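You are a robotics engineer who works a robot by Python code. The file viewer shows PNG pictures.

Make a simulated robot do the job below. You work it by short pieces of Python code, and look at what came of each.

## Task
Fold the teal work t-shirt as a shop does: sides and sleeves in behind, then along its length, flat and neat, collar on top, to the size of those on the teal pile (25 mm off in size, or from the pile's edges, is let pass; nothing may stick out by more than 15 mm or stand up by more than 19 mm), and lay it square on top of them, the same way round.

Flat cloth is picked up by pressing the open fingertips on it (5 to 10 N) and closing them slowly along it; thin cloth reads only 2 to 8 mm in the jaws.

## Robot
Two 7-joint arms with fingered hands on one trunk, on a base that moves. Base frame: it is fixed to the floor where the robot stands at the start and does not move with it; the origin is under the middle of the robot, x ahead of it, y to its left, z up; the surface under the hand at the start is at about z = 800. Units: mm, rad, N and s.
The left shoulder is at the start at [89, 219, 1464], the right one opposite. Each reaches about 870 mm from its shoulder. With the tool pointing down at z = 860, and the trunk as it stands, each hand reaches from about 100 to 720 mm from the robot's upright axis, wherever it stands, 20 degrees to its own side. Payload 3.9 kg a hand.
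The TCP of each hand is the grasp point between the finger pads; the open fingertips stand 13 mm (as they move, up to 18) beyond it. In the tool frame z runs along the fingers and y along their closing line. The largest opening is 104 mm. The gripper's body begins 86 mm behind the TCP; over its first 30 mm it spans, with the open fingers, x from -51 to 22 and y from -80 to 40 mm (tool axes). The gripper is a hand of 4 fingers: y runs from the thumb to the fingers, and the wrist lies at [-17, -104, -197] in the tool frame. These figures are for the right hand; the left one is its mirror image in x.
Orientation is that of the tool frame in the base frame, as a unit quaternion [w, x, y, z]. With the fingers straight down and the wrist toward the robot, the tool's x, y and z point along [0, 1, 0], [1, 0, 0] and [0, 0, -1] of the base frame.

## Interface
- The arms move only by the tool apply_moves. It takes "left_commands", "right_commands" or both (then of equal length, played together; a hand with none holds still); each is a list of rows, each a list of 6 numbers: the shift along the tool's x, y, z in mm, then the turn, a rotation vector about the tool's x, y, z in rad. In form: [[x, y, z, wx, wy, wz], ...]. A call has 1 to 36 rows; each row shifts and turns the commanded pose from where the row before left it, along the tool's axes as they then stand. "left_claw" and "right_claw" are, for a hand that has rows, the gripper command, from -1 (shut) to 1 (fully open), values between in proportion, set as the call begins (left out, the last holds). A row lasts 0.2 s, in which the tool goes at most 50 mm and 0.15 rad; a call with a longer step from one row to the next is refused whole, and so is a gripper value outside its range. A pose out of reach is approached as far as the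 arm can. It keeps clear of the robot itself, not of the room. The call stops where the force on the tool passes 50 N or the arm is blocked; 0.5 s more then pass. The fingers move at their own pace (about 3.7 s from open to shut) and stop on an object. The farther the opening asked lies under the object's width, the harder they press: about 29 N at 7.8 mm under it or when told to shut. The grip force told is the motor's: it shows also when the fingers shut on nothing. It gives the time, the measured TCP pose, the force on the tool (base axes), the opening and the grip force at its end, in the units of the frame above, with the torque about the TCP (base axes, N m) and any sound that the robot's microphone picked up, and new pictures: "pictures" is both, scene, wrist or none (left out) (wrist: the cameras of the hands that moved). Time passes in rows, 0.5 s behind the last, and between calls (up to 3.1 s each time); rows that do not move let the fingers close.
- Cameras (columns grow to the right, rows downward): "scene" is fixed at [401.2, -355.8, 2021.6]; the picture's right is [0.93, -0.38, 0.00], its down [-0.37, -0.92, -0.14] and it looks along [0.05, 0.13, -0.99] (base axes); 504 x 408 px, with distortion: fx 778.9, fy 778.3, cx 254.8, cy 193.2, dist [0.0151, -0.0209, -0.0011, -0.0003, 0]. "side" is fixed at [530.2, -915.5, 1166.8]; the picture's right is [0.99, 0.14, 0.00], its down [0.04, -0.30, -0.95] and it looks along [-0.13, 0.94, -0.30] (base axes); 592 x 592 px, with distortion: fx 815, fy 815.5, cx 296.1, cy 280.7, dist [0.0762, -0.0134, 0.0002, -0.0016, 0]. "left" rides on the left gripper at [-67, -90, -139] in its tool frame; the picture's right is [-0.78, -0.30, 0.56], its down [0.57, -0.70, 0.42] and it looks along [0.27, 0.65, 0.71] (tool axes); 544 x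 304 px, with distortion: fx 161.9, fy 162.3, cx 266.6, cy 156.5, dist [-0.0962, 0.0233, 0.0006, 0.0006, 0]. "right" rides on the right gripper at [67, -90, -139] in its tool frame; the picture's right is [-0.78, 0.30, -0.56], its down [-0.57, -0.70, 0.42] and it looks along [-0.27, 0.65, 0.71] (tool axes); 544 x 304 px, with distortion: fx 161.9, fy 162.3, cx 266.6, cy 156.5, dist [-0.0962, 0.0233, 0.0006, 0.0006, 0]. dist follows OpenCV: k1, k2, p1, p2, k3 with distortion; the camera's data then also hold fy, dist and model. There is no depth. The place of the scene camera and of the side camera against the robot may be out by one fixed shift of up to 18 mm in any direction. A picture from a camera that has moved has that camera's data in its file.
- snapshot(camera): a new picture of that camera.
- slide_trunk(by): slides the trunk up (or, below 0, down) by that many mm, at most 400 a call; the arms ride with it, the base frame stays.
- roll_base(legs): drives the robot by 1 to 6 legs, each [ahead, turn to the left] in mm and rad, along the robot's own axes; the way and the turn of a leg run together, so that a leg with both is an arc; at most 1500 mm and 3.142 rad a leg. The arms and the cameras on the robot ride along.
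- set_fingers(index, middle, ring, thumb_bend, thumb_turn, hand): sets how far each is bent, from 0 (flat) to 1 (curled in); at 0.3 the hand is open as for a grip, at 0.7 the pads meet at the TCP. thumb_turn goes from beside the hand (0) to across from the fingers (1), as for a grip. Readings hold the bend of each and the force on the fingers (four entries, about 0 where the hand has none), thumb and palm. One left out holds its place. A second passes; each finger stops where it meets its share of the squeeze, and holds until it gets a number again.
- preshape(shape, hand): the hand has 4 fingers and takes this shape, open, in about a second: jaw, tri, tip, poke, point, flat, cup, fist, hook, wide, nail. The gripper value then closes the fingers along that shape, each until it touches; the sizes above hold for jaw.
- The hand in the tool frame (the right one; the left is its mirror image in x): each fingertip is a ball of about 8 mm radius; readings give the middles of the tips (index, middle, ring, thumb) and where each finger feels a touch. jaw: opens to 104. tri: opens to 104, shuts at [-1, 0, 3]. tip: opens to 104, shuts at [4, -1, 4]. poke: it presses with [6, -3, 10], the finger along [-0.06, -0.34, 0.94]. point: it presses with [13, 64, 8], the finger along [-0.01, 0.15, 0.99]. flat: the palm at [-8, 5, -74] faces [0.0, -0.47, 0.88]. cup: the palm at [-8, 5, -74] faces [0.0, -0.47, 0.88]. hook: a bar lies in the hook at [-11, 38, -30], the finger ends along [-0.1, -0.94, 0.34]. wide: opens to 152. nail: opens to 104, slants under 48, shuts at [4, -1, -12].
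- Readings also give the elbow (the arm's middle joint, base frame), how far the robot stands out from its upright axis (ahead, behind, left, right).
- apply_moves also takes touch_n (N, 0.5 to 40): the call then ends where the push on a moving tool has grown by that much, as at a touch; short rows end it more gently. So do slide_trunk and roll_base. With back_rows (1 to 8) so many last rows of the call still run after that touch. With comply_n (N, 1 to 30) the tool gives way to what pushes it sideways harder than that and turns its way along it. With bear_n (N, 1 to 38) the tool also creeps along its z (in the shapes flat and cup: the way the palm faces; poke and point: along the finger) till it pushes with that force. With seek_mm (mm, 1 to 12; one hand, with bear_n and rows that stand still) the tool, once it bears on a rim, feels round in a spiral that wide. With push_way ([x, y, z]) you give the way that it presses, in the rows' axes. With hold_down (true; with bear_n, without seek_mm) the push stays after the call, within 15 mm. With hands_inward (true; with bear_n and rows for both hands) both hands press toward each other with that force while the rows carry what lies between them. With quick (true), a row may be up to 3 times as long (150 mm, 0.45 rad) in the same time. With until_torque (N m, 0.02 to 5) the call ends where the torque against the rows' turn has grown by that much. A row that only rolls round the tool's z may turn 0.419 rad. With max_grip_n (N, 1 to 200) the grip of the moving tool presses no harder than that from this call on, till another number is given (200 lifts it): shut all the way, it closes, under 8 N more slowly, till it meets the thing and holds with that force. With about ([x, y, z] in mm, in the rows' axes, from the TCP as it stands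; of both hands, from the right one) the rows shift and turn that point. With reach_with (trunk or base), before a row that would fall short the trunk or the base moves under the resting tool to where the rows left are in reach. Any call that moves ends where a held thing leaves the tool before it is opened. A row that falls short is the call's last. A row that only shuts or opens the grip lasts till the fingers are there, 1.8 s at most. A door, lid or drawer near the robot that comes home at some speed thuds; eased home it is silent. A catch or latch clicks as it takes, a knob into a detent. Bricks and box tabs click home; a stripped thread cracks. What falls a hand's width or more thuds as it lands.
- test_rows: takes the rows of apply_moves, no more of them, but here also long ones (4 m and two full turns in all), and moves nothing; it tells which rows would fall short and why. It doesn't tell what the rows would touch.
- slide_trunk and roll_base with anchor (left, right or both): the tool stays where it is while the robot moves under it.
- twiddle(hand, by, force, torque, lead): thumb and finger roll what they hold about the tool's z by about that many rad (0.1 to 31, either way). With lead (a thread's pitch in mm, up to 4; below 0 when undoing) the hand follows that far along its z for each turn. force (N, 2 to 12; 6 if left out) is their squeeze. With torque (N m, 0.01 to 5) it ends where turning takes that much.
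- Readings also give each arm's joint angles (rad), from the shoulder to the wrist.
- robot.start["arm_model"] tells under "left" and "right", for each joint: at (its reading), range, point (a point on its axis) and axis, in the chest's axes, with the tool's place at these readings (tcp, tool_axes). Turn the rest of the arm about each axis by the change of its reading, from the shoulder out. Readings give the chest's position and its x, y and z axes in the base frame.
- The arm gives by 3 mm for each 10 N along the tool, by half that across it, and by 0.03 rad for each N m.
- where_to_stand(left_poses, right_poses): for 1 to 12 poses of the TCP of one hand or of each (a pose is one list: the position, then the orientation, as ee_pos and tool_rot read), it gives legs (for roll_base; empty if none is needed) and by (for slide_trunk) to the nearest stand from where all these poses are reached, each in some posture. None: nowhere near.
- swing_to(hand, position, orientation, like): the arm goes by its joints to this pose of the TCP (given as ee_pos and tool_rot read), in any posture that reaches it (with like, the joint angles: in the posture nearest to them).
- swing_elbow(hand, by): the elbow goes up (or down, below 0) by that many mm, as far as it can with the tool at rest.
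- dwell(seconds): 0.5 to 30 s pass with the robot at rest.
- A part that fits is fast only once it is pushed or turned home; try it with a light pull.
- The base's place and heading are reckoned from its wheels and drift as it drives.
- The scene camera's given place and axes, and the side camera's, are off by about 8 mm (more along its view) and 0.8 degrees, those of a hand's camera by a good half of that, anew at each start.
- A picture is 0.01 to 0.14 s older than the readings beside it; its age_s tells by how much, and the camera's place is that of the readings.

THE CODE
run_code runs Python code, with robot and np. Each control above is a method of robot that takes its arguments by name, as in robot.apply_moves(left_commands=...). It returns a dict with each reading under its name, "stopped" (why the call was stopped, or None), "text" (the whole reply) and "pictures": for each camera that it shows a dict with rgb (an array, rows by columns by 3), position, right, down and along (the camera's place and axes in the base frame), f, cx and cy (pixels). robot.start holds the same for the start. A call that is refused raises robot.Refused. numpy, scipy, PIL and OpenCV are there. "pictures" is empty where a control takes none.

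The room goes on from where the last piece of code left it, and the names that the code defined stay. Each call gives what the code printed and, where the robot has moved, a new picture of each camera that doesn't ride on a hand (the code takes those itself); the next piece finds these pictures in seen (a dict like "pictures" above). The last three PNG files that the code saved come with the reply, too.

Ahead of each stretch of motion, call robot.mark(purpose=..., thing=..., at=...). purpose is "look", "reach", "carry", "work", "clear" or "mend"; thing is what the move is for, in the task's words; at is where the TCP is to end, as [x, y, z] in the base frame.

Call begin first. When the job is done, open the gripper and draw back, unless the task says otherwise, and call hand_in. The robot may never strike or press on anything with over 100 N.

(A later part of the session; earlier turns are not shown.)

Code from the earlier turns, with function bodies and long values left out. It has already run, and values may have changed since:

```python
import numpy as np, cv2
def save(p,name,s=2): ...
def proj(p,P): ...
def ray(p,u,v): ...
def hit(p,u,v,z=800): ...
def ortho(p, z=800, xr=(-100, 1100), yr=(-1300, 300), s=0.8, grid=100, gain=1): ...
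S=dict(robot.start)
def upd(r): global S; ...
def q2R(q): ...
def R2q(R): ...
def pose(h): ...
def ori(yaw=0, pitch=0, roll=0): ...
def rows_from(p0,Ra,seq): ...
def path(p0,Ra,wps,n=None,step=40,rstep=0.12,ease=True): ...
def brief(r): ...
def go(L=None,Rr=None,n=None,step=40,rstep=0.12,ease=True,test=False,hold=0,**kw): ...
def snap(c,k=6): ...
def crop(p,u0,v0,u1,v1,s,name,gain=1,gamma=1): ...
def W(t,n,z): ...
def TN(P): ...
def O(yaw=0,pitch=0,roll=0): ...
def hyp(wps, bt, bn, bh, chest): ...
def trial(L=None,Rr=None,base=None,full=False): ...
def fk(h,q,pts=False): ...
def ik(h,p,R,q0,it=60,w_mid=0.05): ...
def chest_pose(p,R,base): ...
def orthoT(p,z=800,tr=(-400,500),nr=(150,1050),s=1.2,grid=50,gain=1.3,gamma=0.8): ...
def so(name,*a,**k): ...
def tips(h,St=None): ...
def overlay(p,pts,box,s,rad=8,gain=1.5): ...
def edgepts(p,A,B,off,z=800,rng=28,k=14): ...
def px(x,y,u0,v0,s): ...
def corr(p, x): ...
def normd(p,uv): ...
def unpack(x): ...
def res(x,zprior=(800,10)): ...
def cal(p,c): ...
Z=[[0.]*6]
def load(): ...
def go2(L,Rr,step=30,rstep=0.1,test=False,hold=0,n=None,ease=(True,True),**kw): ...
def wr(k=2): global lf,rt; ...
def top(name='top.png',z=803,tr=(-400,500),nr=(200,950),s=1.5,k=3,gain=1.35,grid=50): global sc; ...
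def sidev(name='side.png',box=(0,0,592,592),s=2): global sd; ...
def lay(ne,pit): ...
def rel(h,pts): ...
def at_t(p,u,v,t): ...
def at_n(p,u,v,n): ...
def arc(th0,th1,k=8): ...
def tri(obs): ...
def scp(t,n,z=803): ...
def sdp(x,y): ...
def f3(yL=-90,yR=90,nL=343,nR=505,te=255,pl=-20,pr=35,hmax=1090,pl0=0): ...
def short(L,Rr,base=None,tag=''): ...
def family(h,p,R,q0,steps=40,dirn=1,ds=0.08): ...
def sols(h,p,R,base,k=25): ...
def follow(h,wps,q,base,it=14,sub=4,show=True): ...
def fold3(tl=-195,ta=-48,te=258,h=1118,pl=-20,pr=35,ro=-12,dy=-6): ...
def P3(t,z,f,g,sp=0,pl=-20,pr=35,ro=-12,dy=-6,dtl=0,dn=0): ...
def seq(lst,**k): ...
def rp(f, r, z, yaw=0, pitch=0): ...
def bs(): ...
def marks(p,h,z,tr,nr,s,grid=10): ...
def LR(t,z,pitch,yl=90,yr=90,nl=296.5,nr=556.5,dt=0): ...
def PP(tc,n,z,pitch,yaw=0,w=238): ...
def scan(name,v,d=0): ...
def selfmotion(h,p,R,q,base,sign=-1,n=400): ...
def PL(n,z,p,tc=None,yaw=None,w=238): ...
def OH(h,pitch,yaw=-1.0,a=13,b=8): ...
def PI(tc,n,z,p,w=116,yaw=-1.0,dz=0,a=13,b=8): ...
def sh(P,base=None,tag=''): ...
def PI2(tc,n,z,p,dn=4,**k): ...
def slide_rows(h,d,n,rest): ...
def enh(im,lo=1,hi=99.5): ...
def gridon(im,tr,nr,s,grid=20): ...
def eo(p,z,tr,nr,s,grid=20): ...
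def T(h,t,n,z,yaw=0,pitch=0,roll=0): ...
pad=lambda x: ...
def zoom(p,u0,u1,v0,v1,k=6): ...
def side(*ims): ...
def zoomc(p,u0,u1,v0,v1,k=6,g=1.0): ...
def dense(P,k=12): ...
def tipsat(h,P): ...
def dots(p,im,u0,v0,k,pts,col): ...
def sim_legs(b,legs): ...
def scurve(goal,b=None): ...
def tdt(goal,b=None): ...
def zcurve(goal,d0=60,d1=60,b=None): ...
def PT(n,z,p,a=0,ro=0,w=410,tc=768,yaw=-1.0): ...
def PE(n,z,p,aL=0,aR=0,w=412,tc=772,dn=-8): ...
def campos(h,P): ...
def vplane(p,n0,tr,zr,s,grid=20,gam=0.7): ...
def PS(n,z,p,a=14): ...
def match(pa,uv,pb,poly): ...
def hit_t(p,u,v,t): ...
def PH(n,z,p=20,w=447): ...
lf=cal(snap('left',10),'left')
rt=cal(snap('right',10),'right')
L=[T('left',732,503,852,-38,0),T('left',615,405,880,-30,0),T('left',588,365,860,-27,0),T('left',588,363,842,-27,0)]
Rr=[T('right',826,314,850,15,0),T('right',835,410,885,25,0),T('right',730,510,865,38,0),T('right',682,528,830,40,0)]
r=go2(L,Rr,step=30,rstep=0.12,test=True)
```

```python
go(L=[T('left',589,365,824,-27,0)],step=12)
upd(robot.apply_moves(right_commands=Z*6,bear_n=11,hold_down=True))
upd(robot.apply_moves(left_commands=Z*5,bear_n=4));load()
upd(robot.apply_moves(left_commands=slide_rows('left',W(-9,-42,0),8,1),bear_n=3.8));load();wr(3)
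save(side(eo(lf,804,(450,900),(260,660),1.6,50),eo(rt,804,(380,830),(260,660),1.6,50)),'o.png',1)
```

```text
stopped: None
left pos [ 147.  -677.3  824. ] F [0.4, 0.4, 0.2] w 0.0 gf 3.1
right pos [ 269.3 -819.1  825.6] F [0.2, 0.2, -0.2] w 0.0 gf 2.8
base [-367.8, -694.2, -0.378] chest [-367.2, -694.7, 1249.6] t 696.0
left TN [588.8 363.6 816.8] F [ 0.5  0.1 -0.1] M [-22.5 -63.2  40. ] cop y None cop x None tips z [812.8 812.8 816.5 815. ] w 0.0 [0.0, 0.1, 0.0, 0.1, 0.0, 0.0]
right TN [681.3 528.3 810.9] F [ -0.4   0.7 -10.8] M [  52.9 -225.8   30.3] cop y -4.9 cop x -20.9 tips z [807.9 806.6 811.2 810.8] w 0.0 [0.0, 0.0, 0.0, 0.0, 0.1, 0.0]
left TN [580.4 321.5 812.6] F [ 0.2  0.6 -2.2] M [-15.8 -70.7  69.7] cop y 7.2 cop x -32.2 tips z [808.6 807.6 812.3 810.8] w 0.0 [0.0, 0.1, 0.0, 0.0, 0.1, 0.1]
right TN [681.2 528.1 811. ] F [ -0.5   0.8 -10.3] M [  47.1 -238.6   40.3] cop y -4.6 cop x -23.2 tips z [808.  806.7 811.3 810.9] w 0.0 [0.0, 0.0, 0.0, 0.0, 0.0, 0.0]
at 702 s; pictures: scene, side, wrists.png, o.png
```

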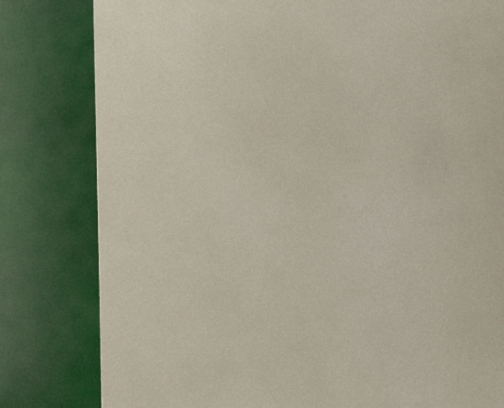

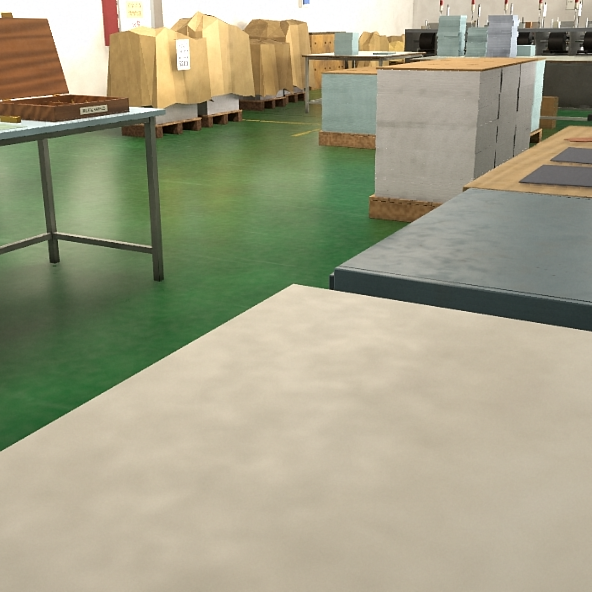

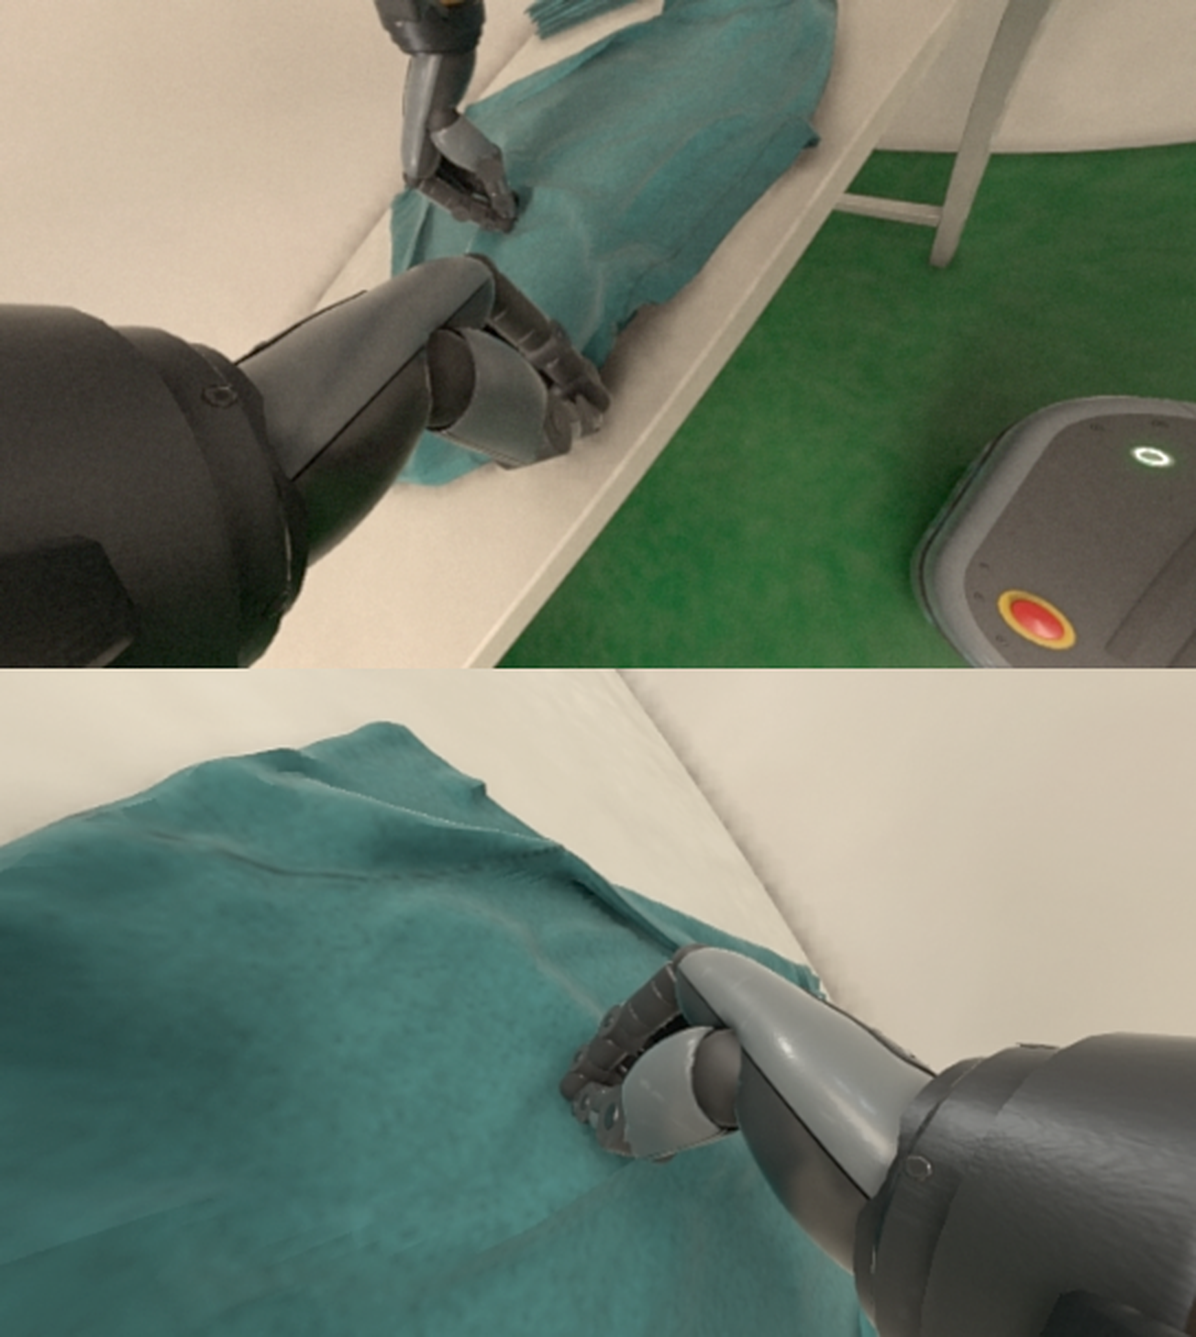

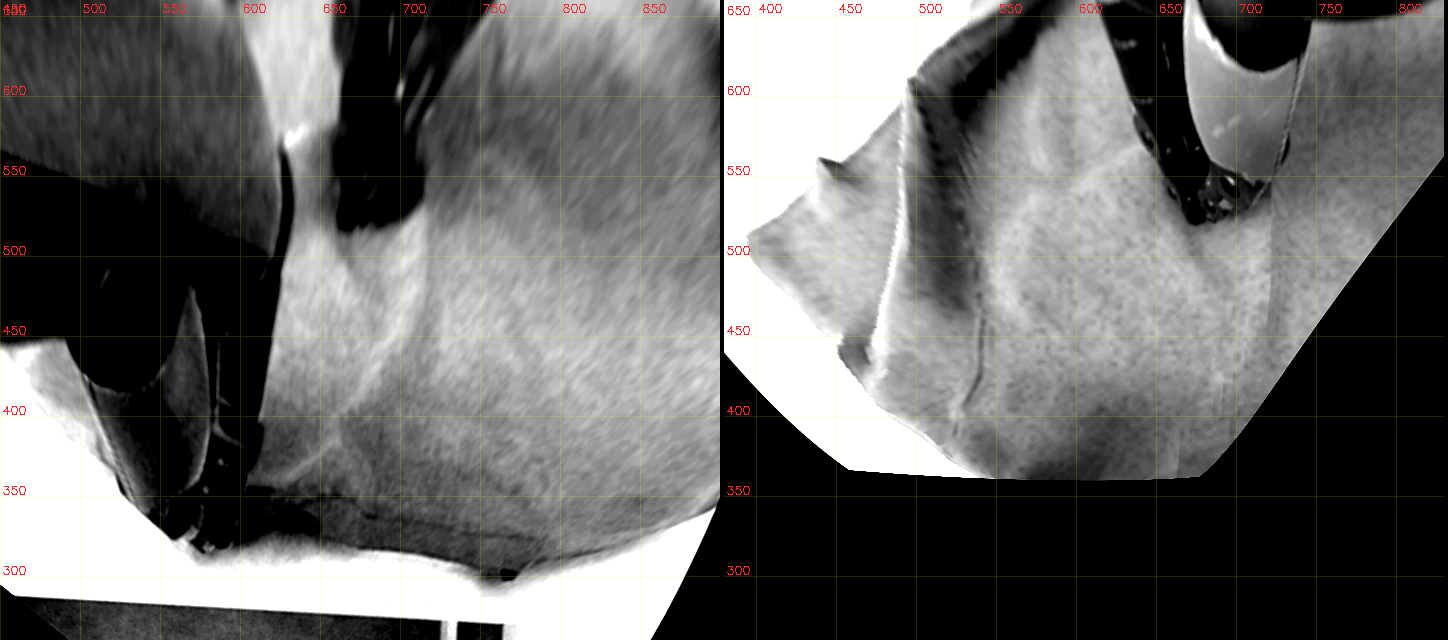

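```python
L=[T('left',578,322,850,-26,0),T('left',560,340,945,-20,-8)];Rr=[T('right',686,526,850,39,0),T('right',850,400,950,20,-8)]
r=go2(L,Rr,step=30,rstep=0.12,test=True)
if 'every row' in r['text']:
    robot.mark(purpose='clear',thing='teal t-shirt',at=list(map(float,L[-1][0])))
    go2(L,Rr,step=30,rstep=0.12);wr(5)
    save(np.vstack([eo(lf,804,(480,950),(270,500),3.2,20),eo(rt,804,(480,950),(270,500),3.2,20)]),'o.png',1)
```

```text
11 every row is in reach
rows 11 stopped None t 705.0
left TN [560.3 341.  943.7] F [ 0.6  0.3 -0.1] M [ 15.2 -84.1  52.8] cop y None cop x None tips z [939.3 938.8 943.2 942.1] w 0.0 [0.0, 0.0, 0.0, 0.0, 0.1, 0.0]
right TN [850.4 399.9 944.5] F [0.7 0.4 0.1] M [ 60.7 -87.   23.4] cop y None cop x None tips z [939.2 938.4 943.  945.2] w 0.0 [0.1, 0.1, 0.1, 0.0, 0.1, 0.0]
at 705 s; pictures: scene, side, wrists.png, o.png
```

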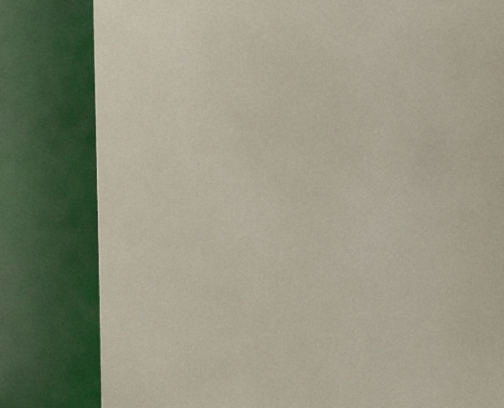

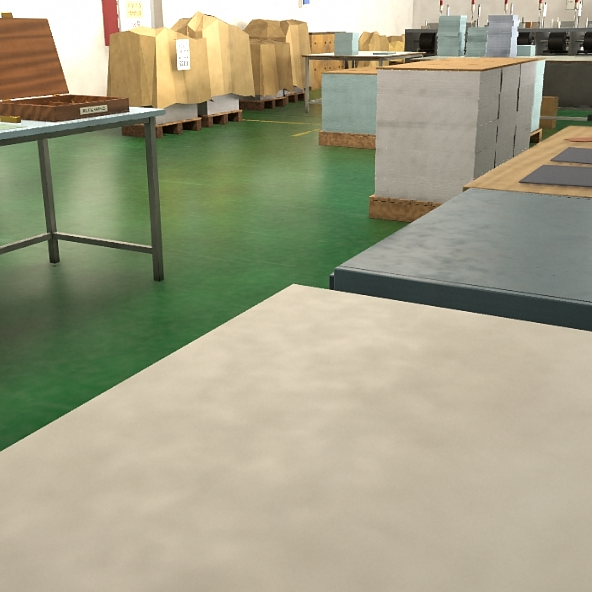

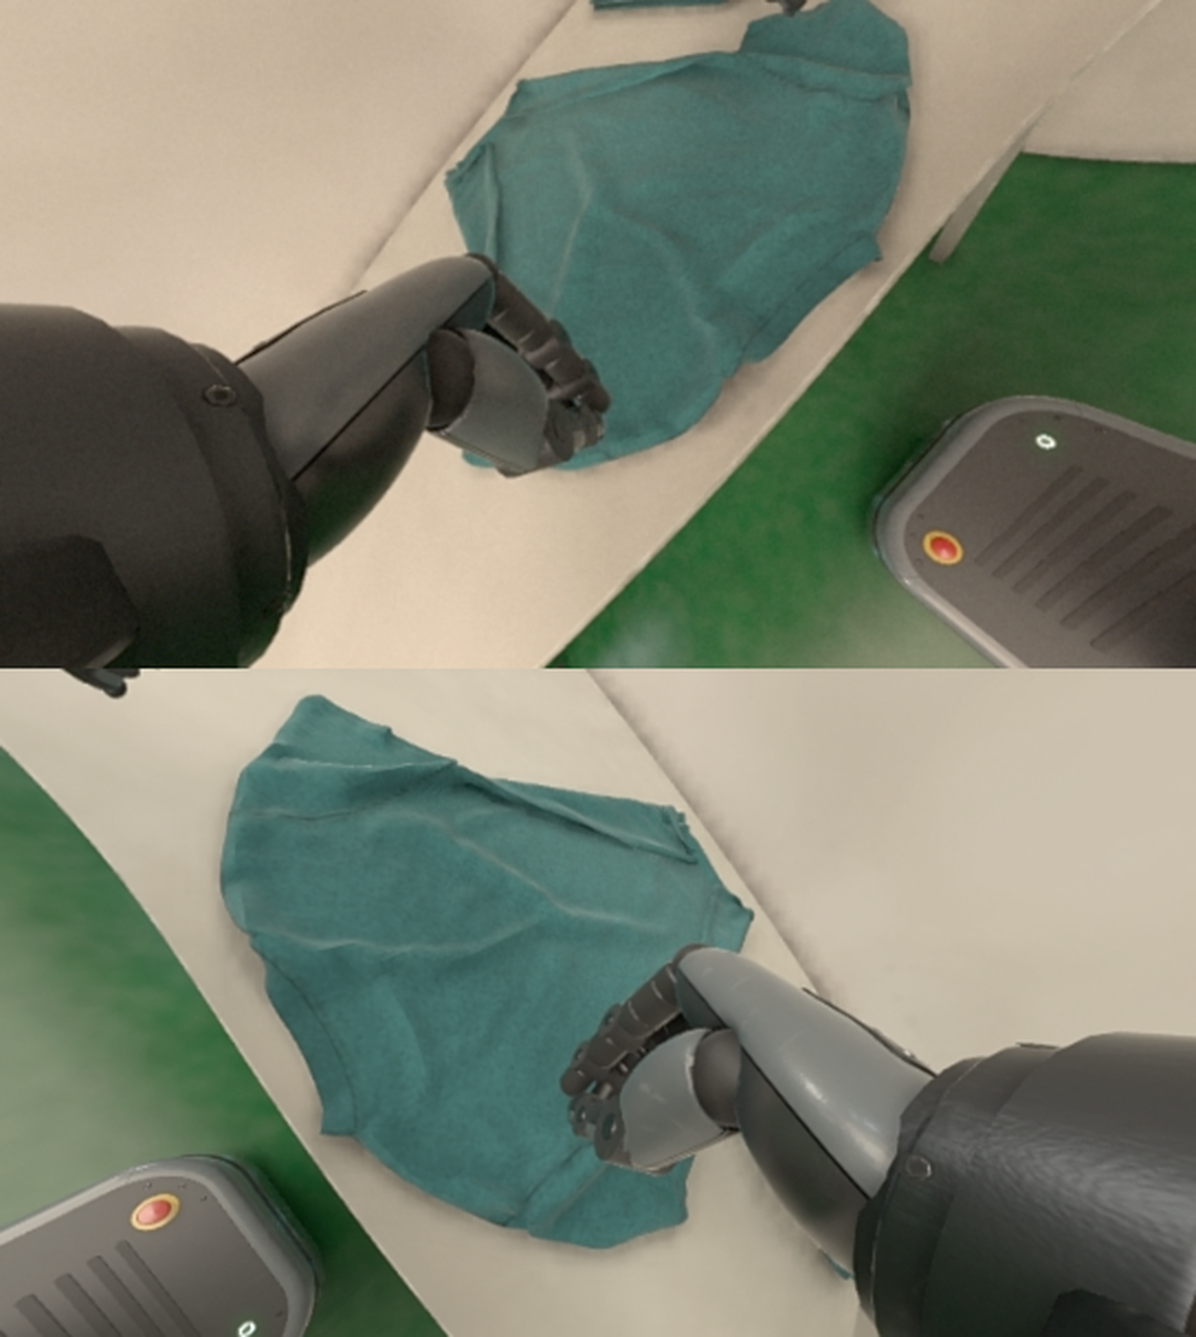

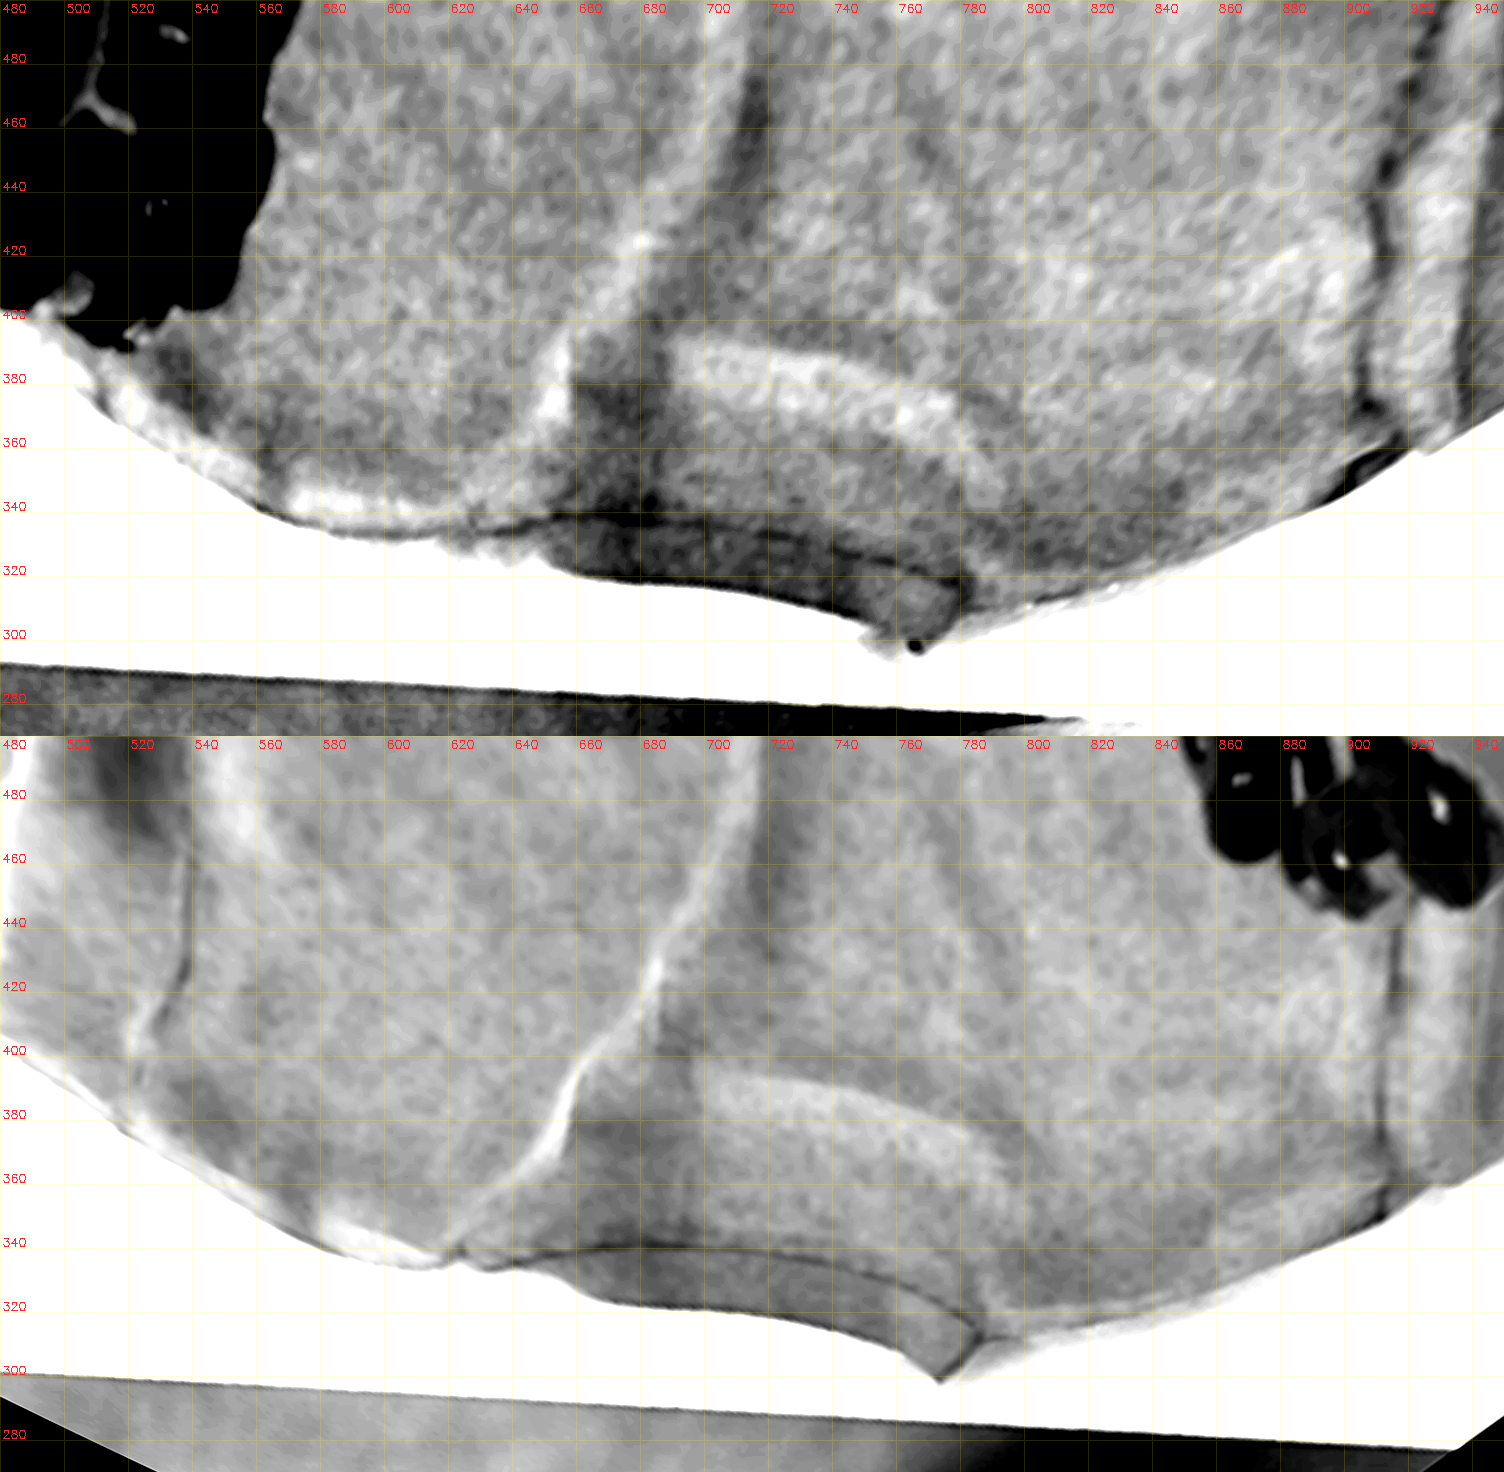

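```python
L=[T('left',470,440,930,-55,-3),T('left',412,508,862,-88,0)];Rr=[T('right',900,430,960,25,-10),T('right',940,450,970,28,-12)]
r=go2(L,Rr,step=30,rstep=0.12,test=True)
if 'every row' in r['text']:
    robot.mark(purpose='reach',thing='left sleeve of the teal t-shirt',at=list(map(float,W(412,508,814))))
    go2(L,Rr,step=30,rstep=0.12,left_claw=-0.1);wr(4)
    save(side(marks(lf,'left',804,(350,620),(370,660),2.6,20),eo(rt,804,(350,1080),(270,1000),1.05,50)),'o.png',1)
```

```text
12 every row is in reach
rows 12 stopped None t 707.9
left TN [412.4 508.3 861.4] F [ 0.2 -0.4 -0.3] M [-57.2  17.9  10.3] cop y None cop x None tips z [857.3 858.2 859.6 857.9] w 45.2 [0.1, 0.0, 0.1, 0.1, 0.0, 0.0]
right TN [941.1 450.7 970.3] F [0.6 0.4 0. ] M [ 61.  -70.5  14.3] cop y None cop x None tips z [966.  964.1 968.9 971. ] w 0.0 [0.1, 0.0, 0.0, 0.1, 0.0, 0.0]
at 708 s; pictures: scene, side, wrists.png, o.png
```

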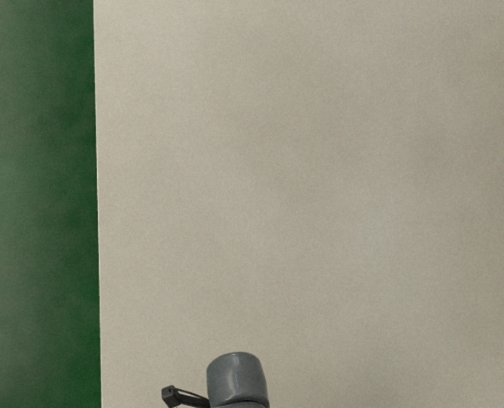

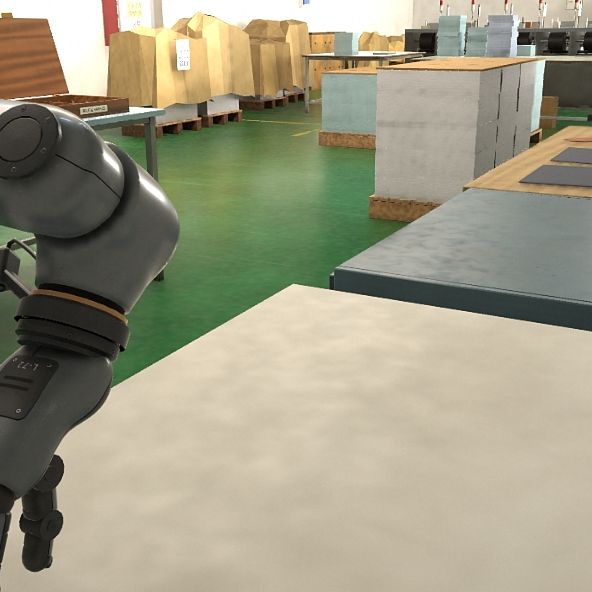

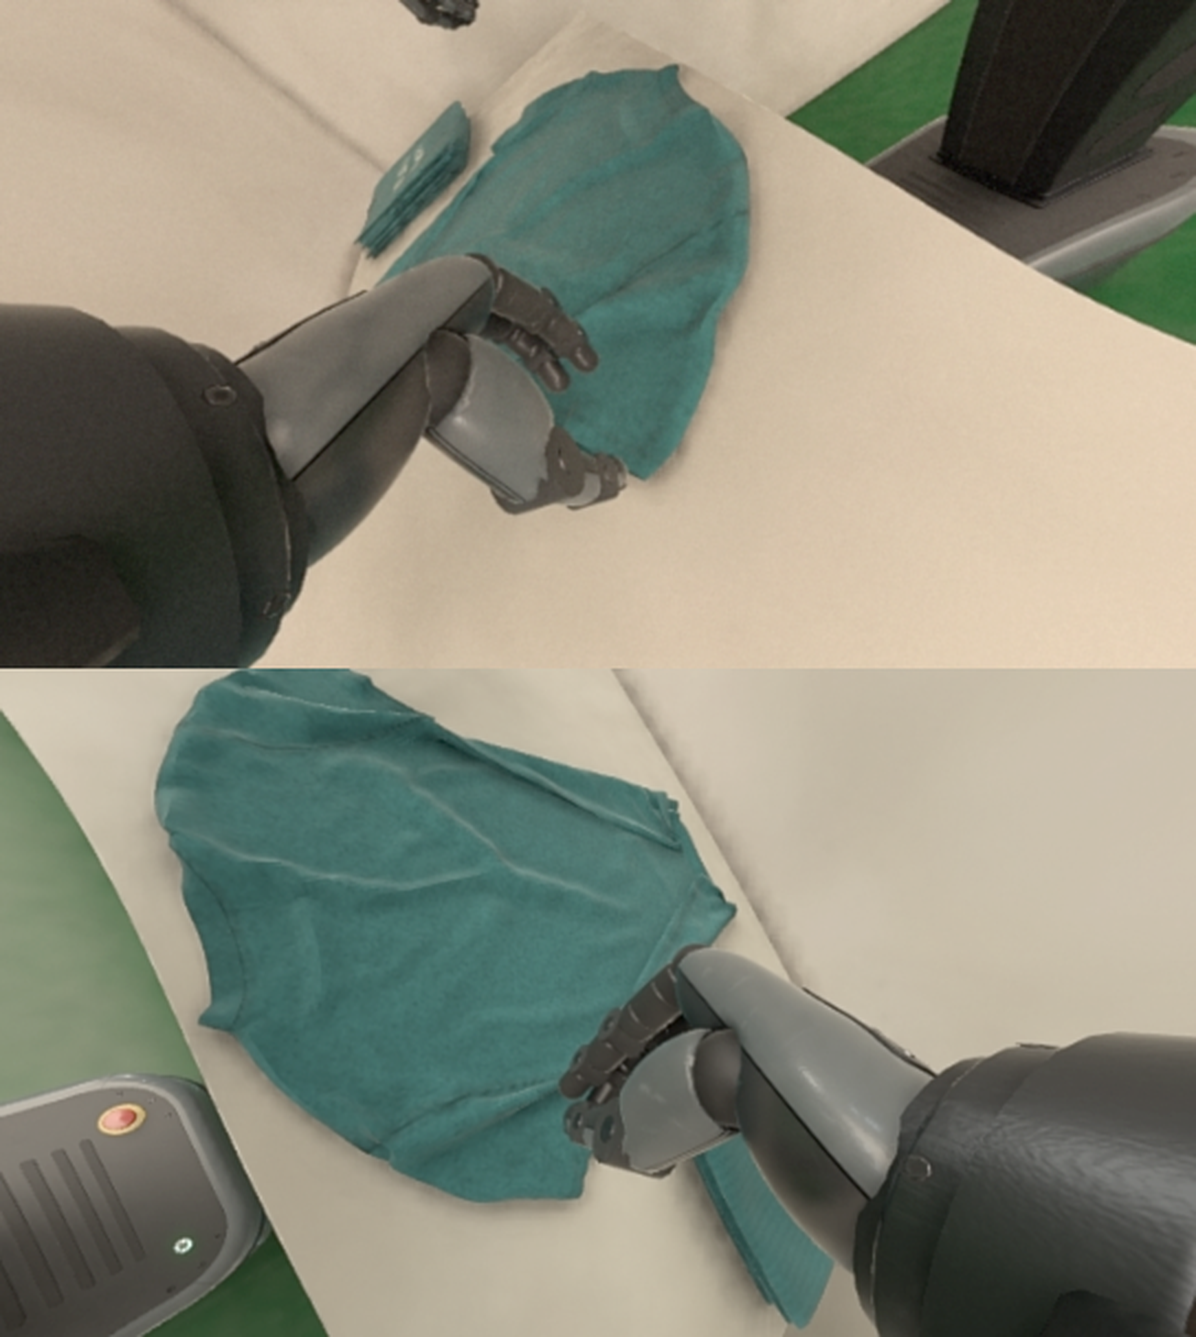

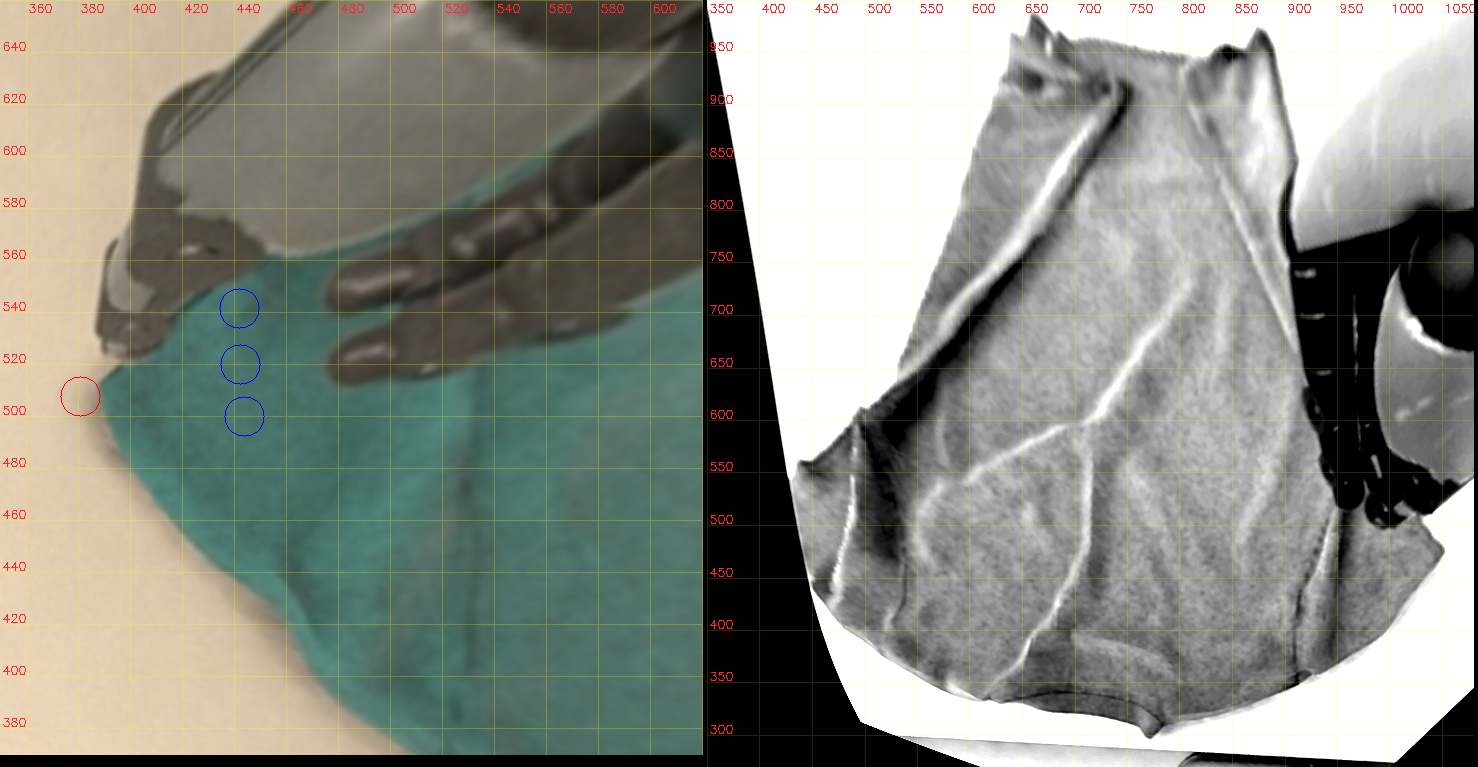

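```python
go(L=[T('left',407,506,824,-90,0)],step=14)
upd(robot.apply_moves(left_commands=Z*6,bear_n=6.5));load()
upd(robot.apply_moves(left_commands=Z*10,left_claw=-1,bear_n=6.5,max_grip_n=200));load()
L=[T('left',398,502,835,-90,3),T('left',385,494,870,-88,10)]
r=go(L=L,step=12,test=True)
if 'every row' in r['text']:
    robot.mark(purpose='work',thing='left sleeve of the teal t-shirt',at=list(map(float,W(758,451,835))))
    go(L=L,step=12);load();wr(3)
    save(side(eo(lf,804,(350,1080),(270,1000),1.05,50),eo(rt,804,(350,1080),(270,1000),1.05,50)),'o.png',1)
```

```text
stopped: None
left pos [ 339.7 -552.7  824.7] F [0.5, 0.4, 0.1] w 45.2 gf 0.1
right pos [  110.2 -1037.1   970.1] F [0.0, 0.3, -0.3] w 0.0 gf 2.9
base [-367.8, -694.2, -0.378] chest [-367.0, -694.4, 1249.9] t 709.6
left TN [407.1 503.8 820.8] F [ 0.4 -0.6 -0.2] M [-82.7 -23.9  19.6] cop y None cop x None tips z [816.7 817.8 819.4 817.3] w 45.2 [0.1, 0.1, 0.0, 0.0, 0.0, 0.0]
right TN [940.8 450.1 969.9] F [0.2 0.1 0.2] M [  5.7 -40.8  -1.8] cop y None cop x None tips z [965.2 965.4 968.5 969.6] w 0.0 [0.0, 0.0, 0.0, 0.1, 0.0, 0.0]
left TN [408.1 502.5 818.1] F [ 0.4 -0.7 -0.7] M [-76.1  -4.9  29.7] cop y None cop x None tips z [816.1 813.  817.2 817.9] w 0.0 [0.1, 0.0, 0.0, 0.0, 0.1, 0.0]
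right TN [940.9 450.1 970. ] F [0.3 0.1 0.3] M [  7.2 -48.5  10. ] cop y None cop x None tips z [965.3 965.5 968.6 969.7] w 0.0 [0.0, 0.0, 0.0, 0.1, 0.0, 0.1]
7 left hand would fall short: row 1, 2 (row 1: the arm is stretched; short by 4.0 mm and 0.017 rad; the last pose is in reach with the trunk moved by -50.0 mm; with reach_with the robot looks for a place from which the rows are in reach)
left fingertips at the last pose, as now bent (base frame): [[332.0, -524.0, 867.0], [347.0, -535.0, 865.0], [365.0, -537.0, 869.0], [341.0, -529.0, 869.0]]
at 716 s; pictures: scene, side
```

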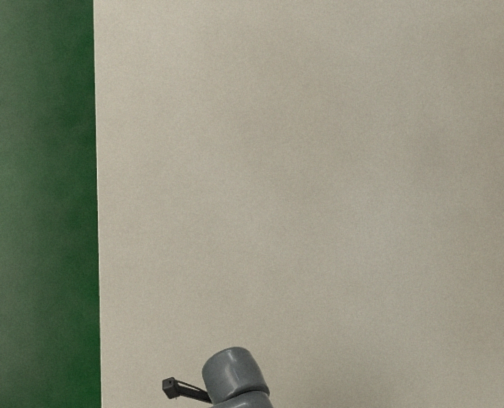

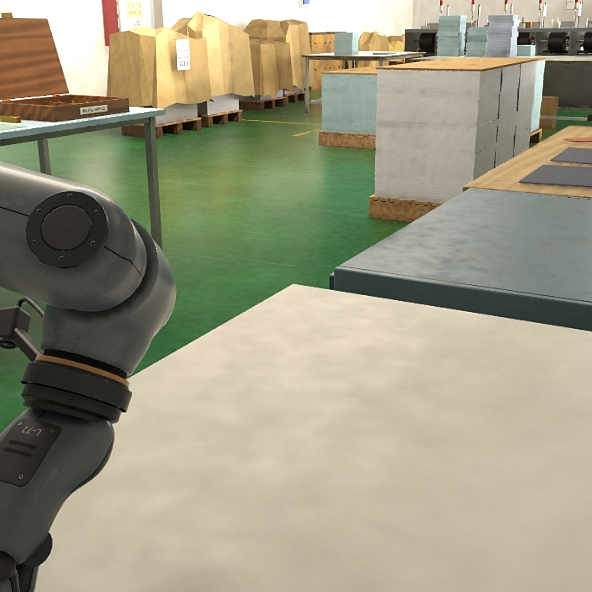

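```python
wr(3);print(S['text'][:900])
save(zoomc(lf,220,340,130,250,7,0.9),'a.png',1)
```

```text
clock: 715.7
left_ee_pos: [337.5, -552.4, 818.1]
left_tool_rot: [0.001, 0.986, -0.17, 0.002]
left_contact_force: [0.6, 0.5, 0.7]
left_mean force: [0.59, 0.49, 0.68]
left_torque: [-0.07, 0.03, -0.03]
left_width: 0.0
left_gripper_force: 29.1
left_shape: jaw
left_bend: [0.72, 0.71, 0.72, 0.73, 1.0]
left_finger forces: [0.1, 0.0, 0.0, 0.0, 0.1, 0.0]
left_fingertips: [[-7.2, -1.6, 2.0], [11.0, 3.2, 5.2], [28.8, 1.2, 1.0], [3.4, 0.2, 0.2]]
left_joint angles: [0.944, 0.663, -0.538, 0.358, 1.611, -1.499, -1.894]
left_elbow: [63.2, -493.9, 1149.1]
left hand out of reach, approached as far as the arm can: row 2 (row 2: the arm is stretched; short by 0.0 mm and 0.0 rad)
right_ee_pos: [110.2, -1037.2, 970.0]
right_tool_rot: [-0.065, 0.651, 0.752, -0.079]
right_contact_force: [0.0, 0.3, -0.3]
right_mean force: [0.06, 0.25, -0.3]
right_torque: [-0.05, 0.0, 0.0]
right_width: 0.0
right_gripper_force: 2.
at 716 s; pictures: wrists.png, a.png
```

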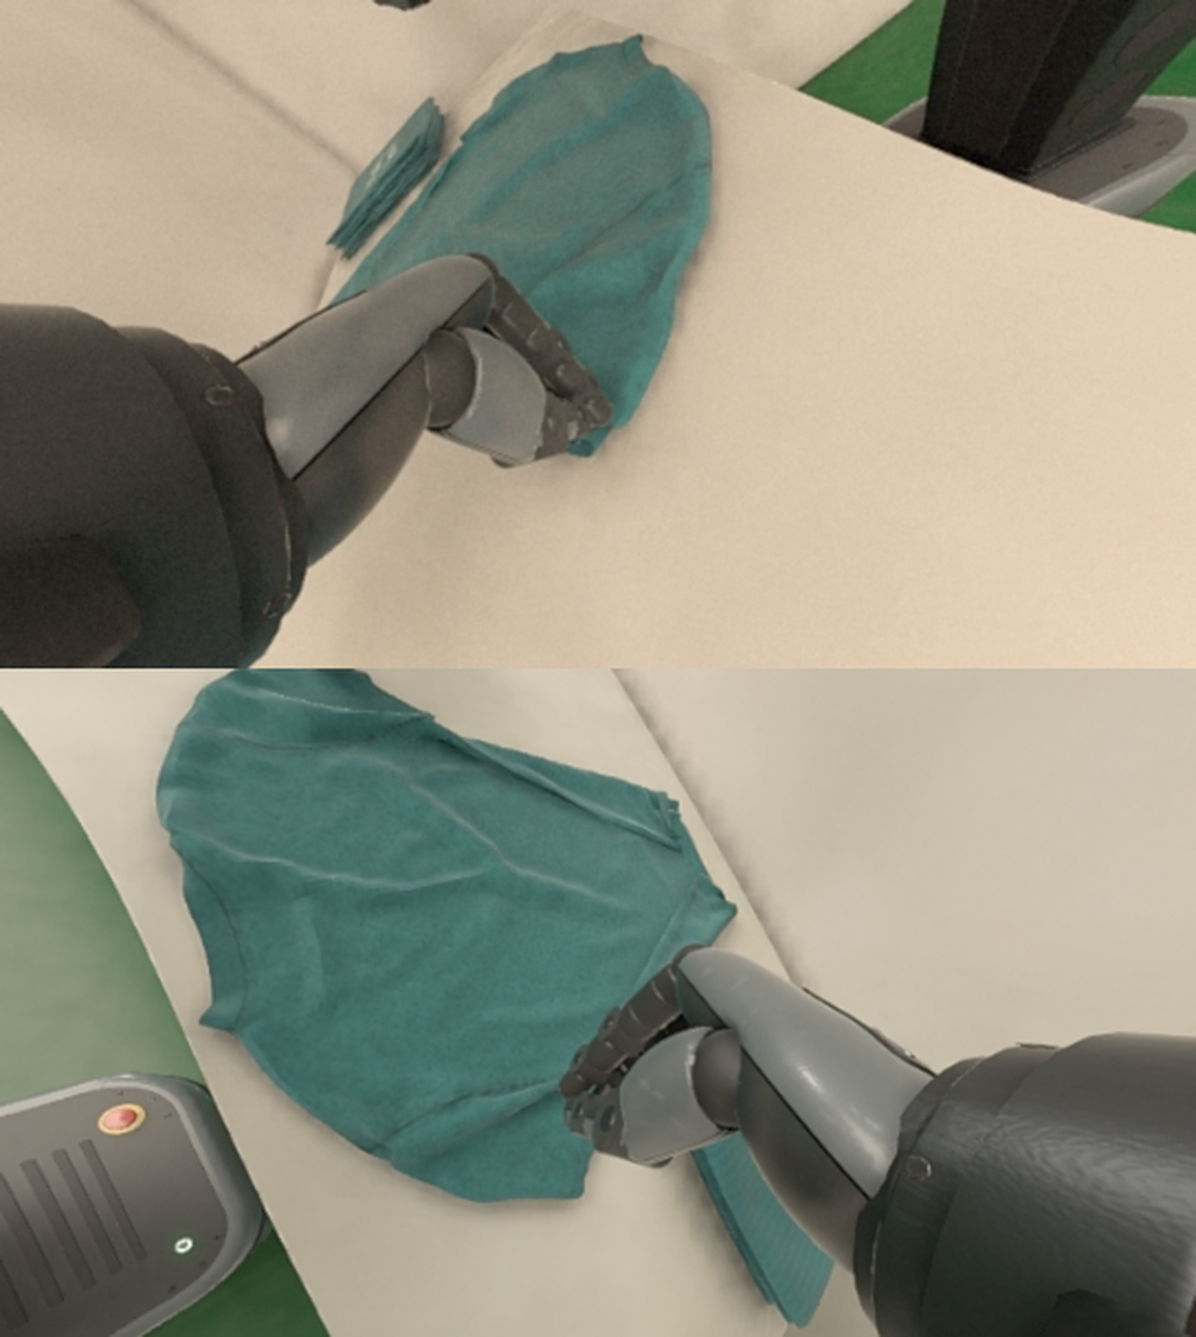

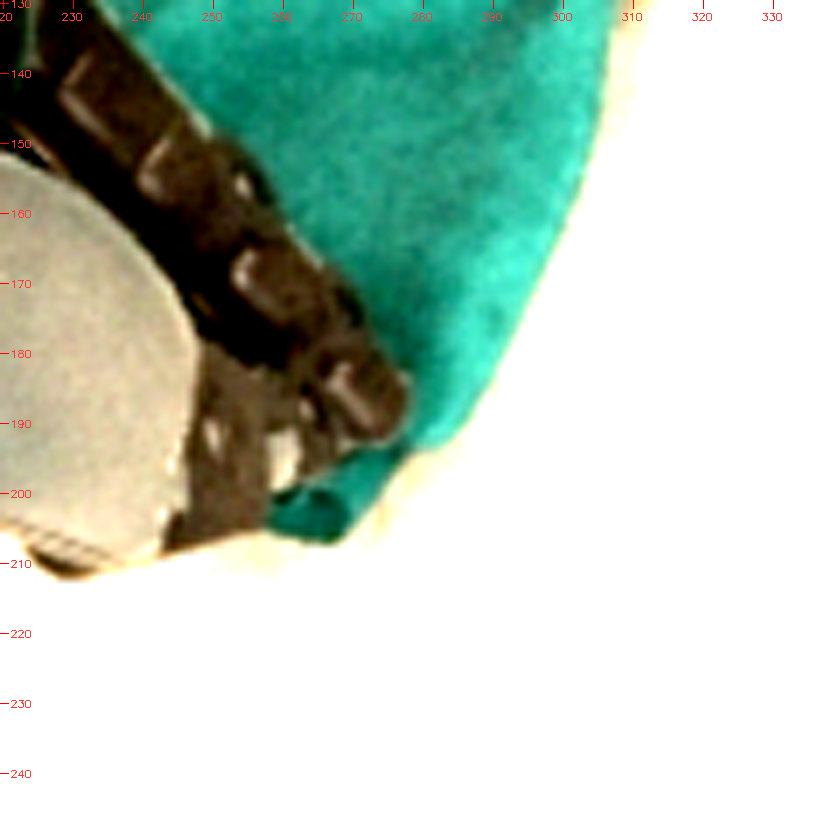

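```python
robot.mark(purpose='mend',thing='left sleeve of the teal t-shirt',at=list(map(float,W(407,506,814))))
go(L=[T('left',408,500,848,-89,0)],step=12,left_claw=-0.1,hold=2)
r=upd(robot.roll_base(legs=[[80,0]],anchor='left'));print(r['stopped']);bs();load();wr(3)
save(side(marks(lf,'left',804,(350,560),(400,610),3.4,20)),'o.png',1)
short([T('left',406,505,805,-90,0),T('left',375,494,860,-88,10)],None)
```

```text
stopped: None
left pos [ 336.8 -551.6  847.3] F [0.6, 0.4, 0.0] w 45.8 gf 0.0
right pos [  110.3 -1037.3   969.9] F [-0.1, 0.0, -0.3] w 0.0 gf 3.3
base [-367.8, -694.2, -0.378] chest [-367.1, -694.8, 1249.8] t 717.2
None
base t,n [781.2 -36.5] heading -2.0 chest 1250.3
left TN [407.6 500.  847.4] F [ 0.4 -0.7 -0.1] M [-104.5  -28.3   39.8] cop y None cop x None tips z [843.7 843.6 847.2 844.6] w 46.0 [0.0, 0.0, 0.1, 0.1, 0.1, 0.0]
right TN [944.  528.9 970.4] F [0.5 0.3 0.2] M [ 39.7 -61.5  23.3] cop y None cop x None tips z [965.8 965.8 968.9 970.1] w 0.0 [0.0, 0.1, 0.1, 0.1, 0.0, 0.1]
 None every row is in reach
at 720 s; pictures: scene, side, wrists.png, o.png
```

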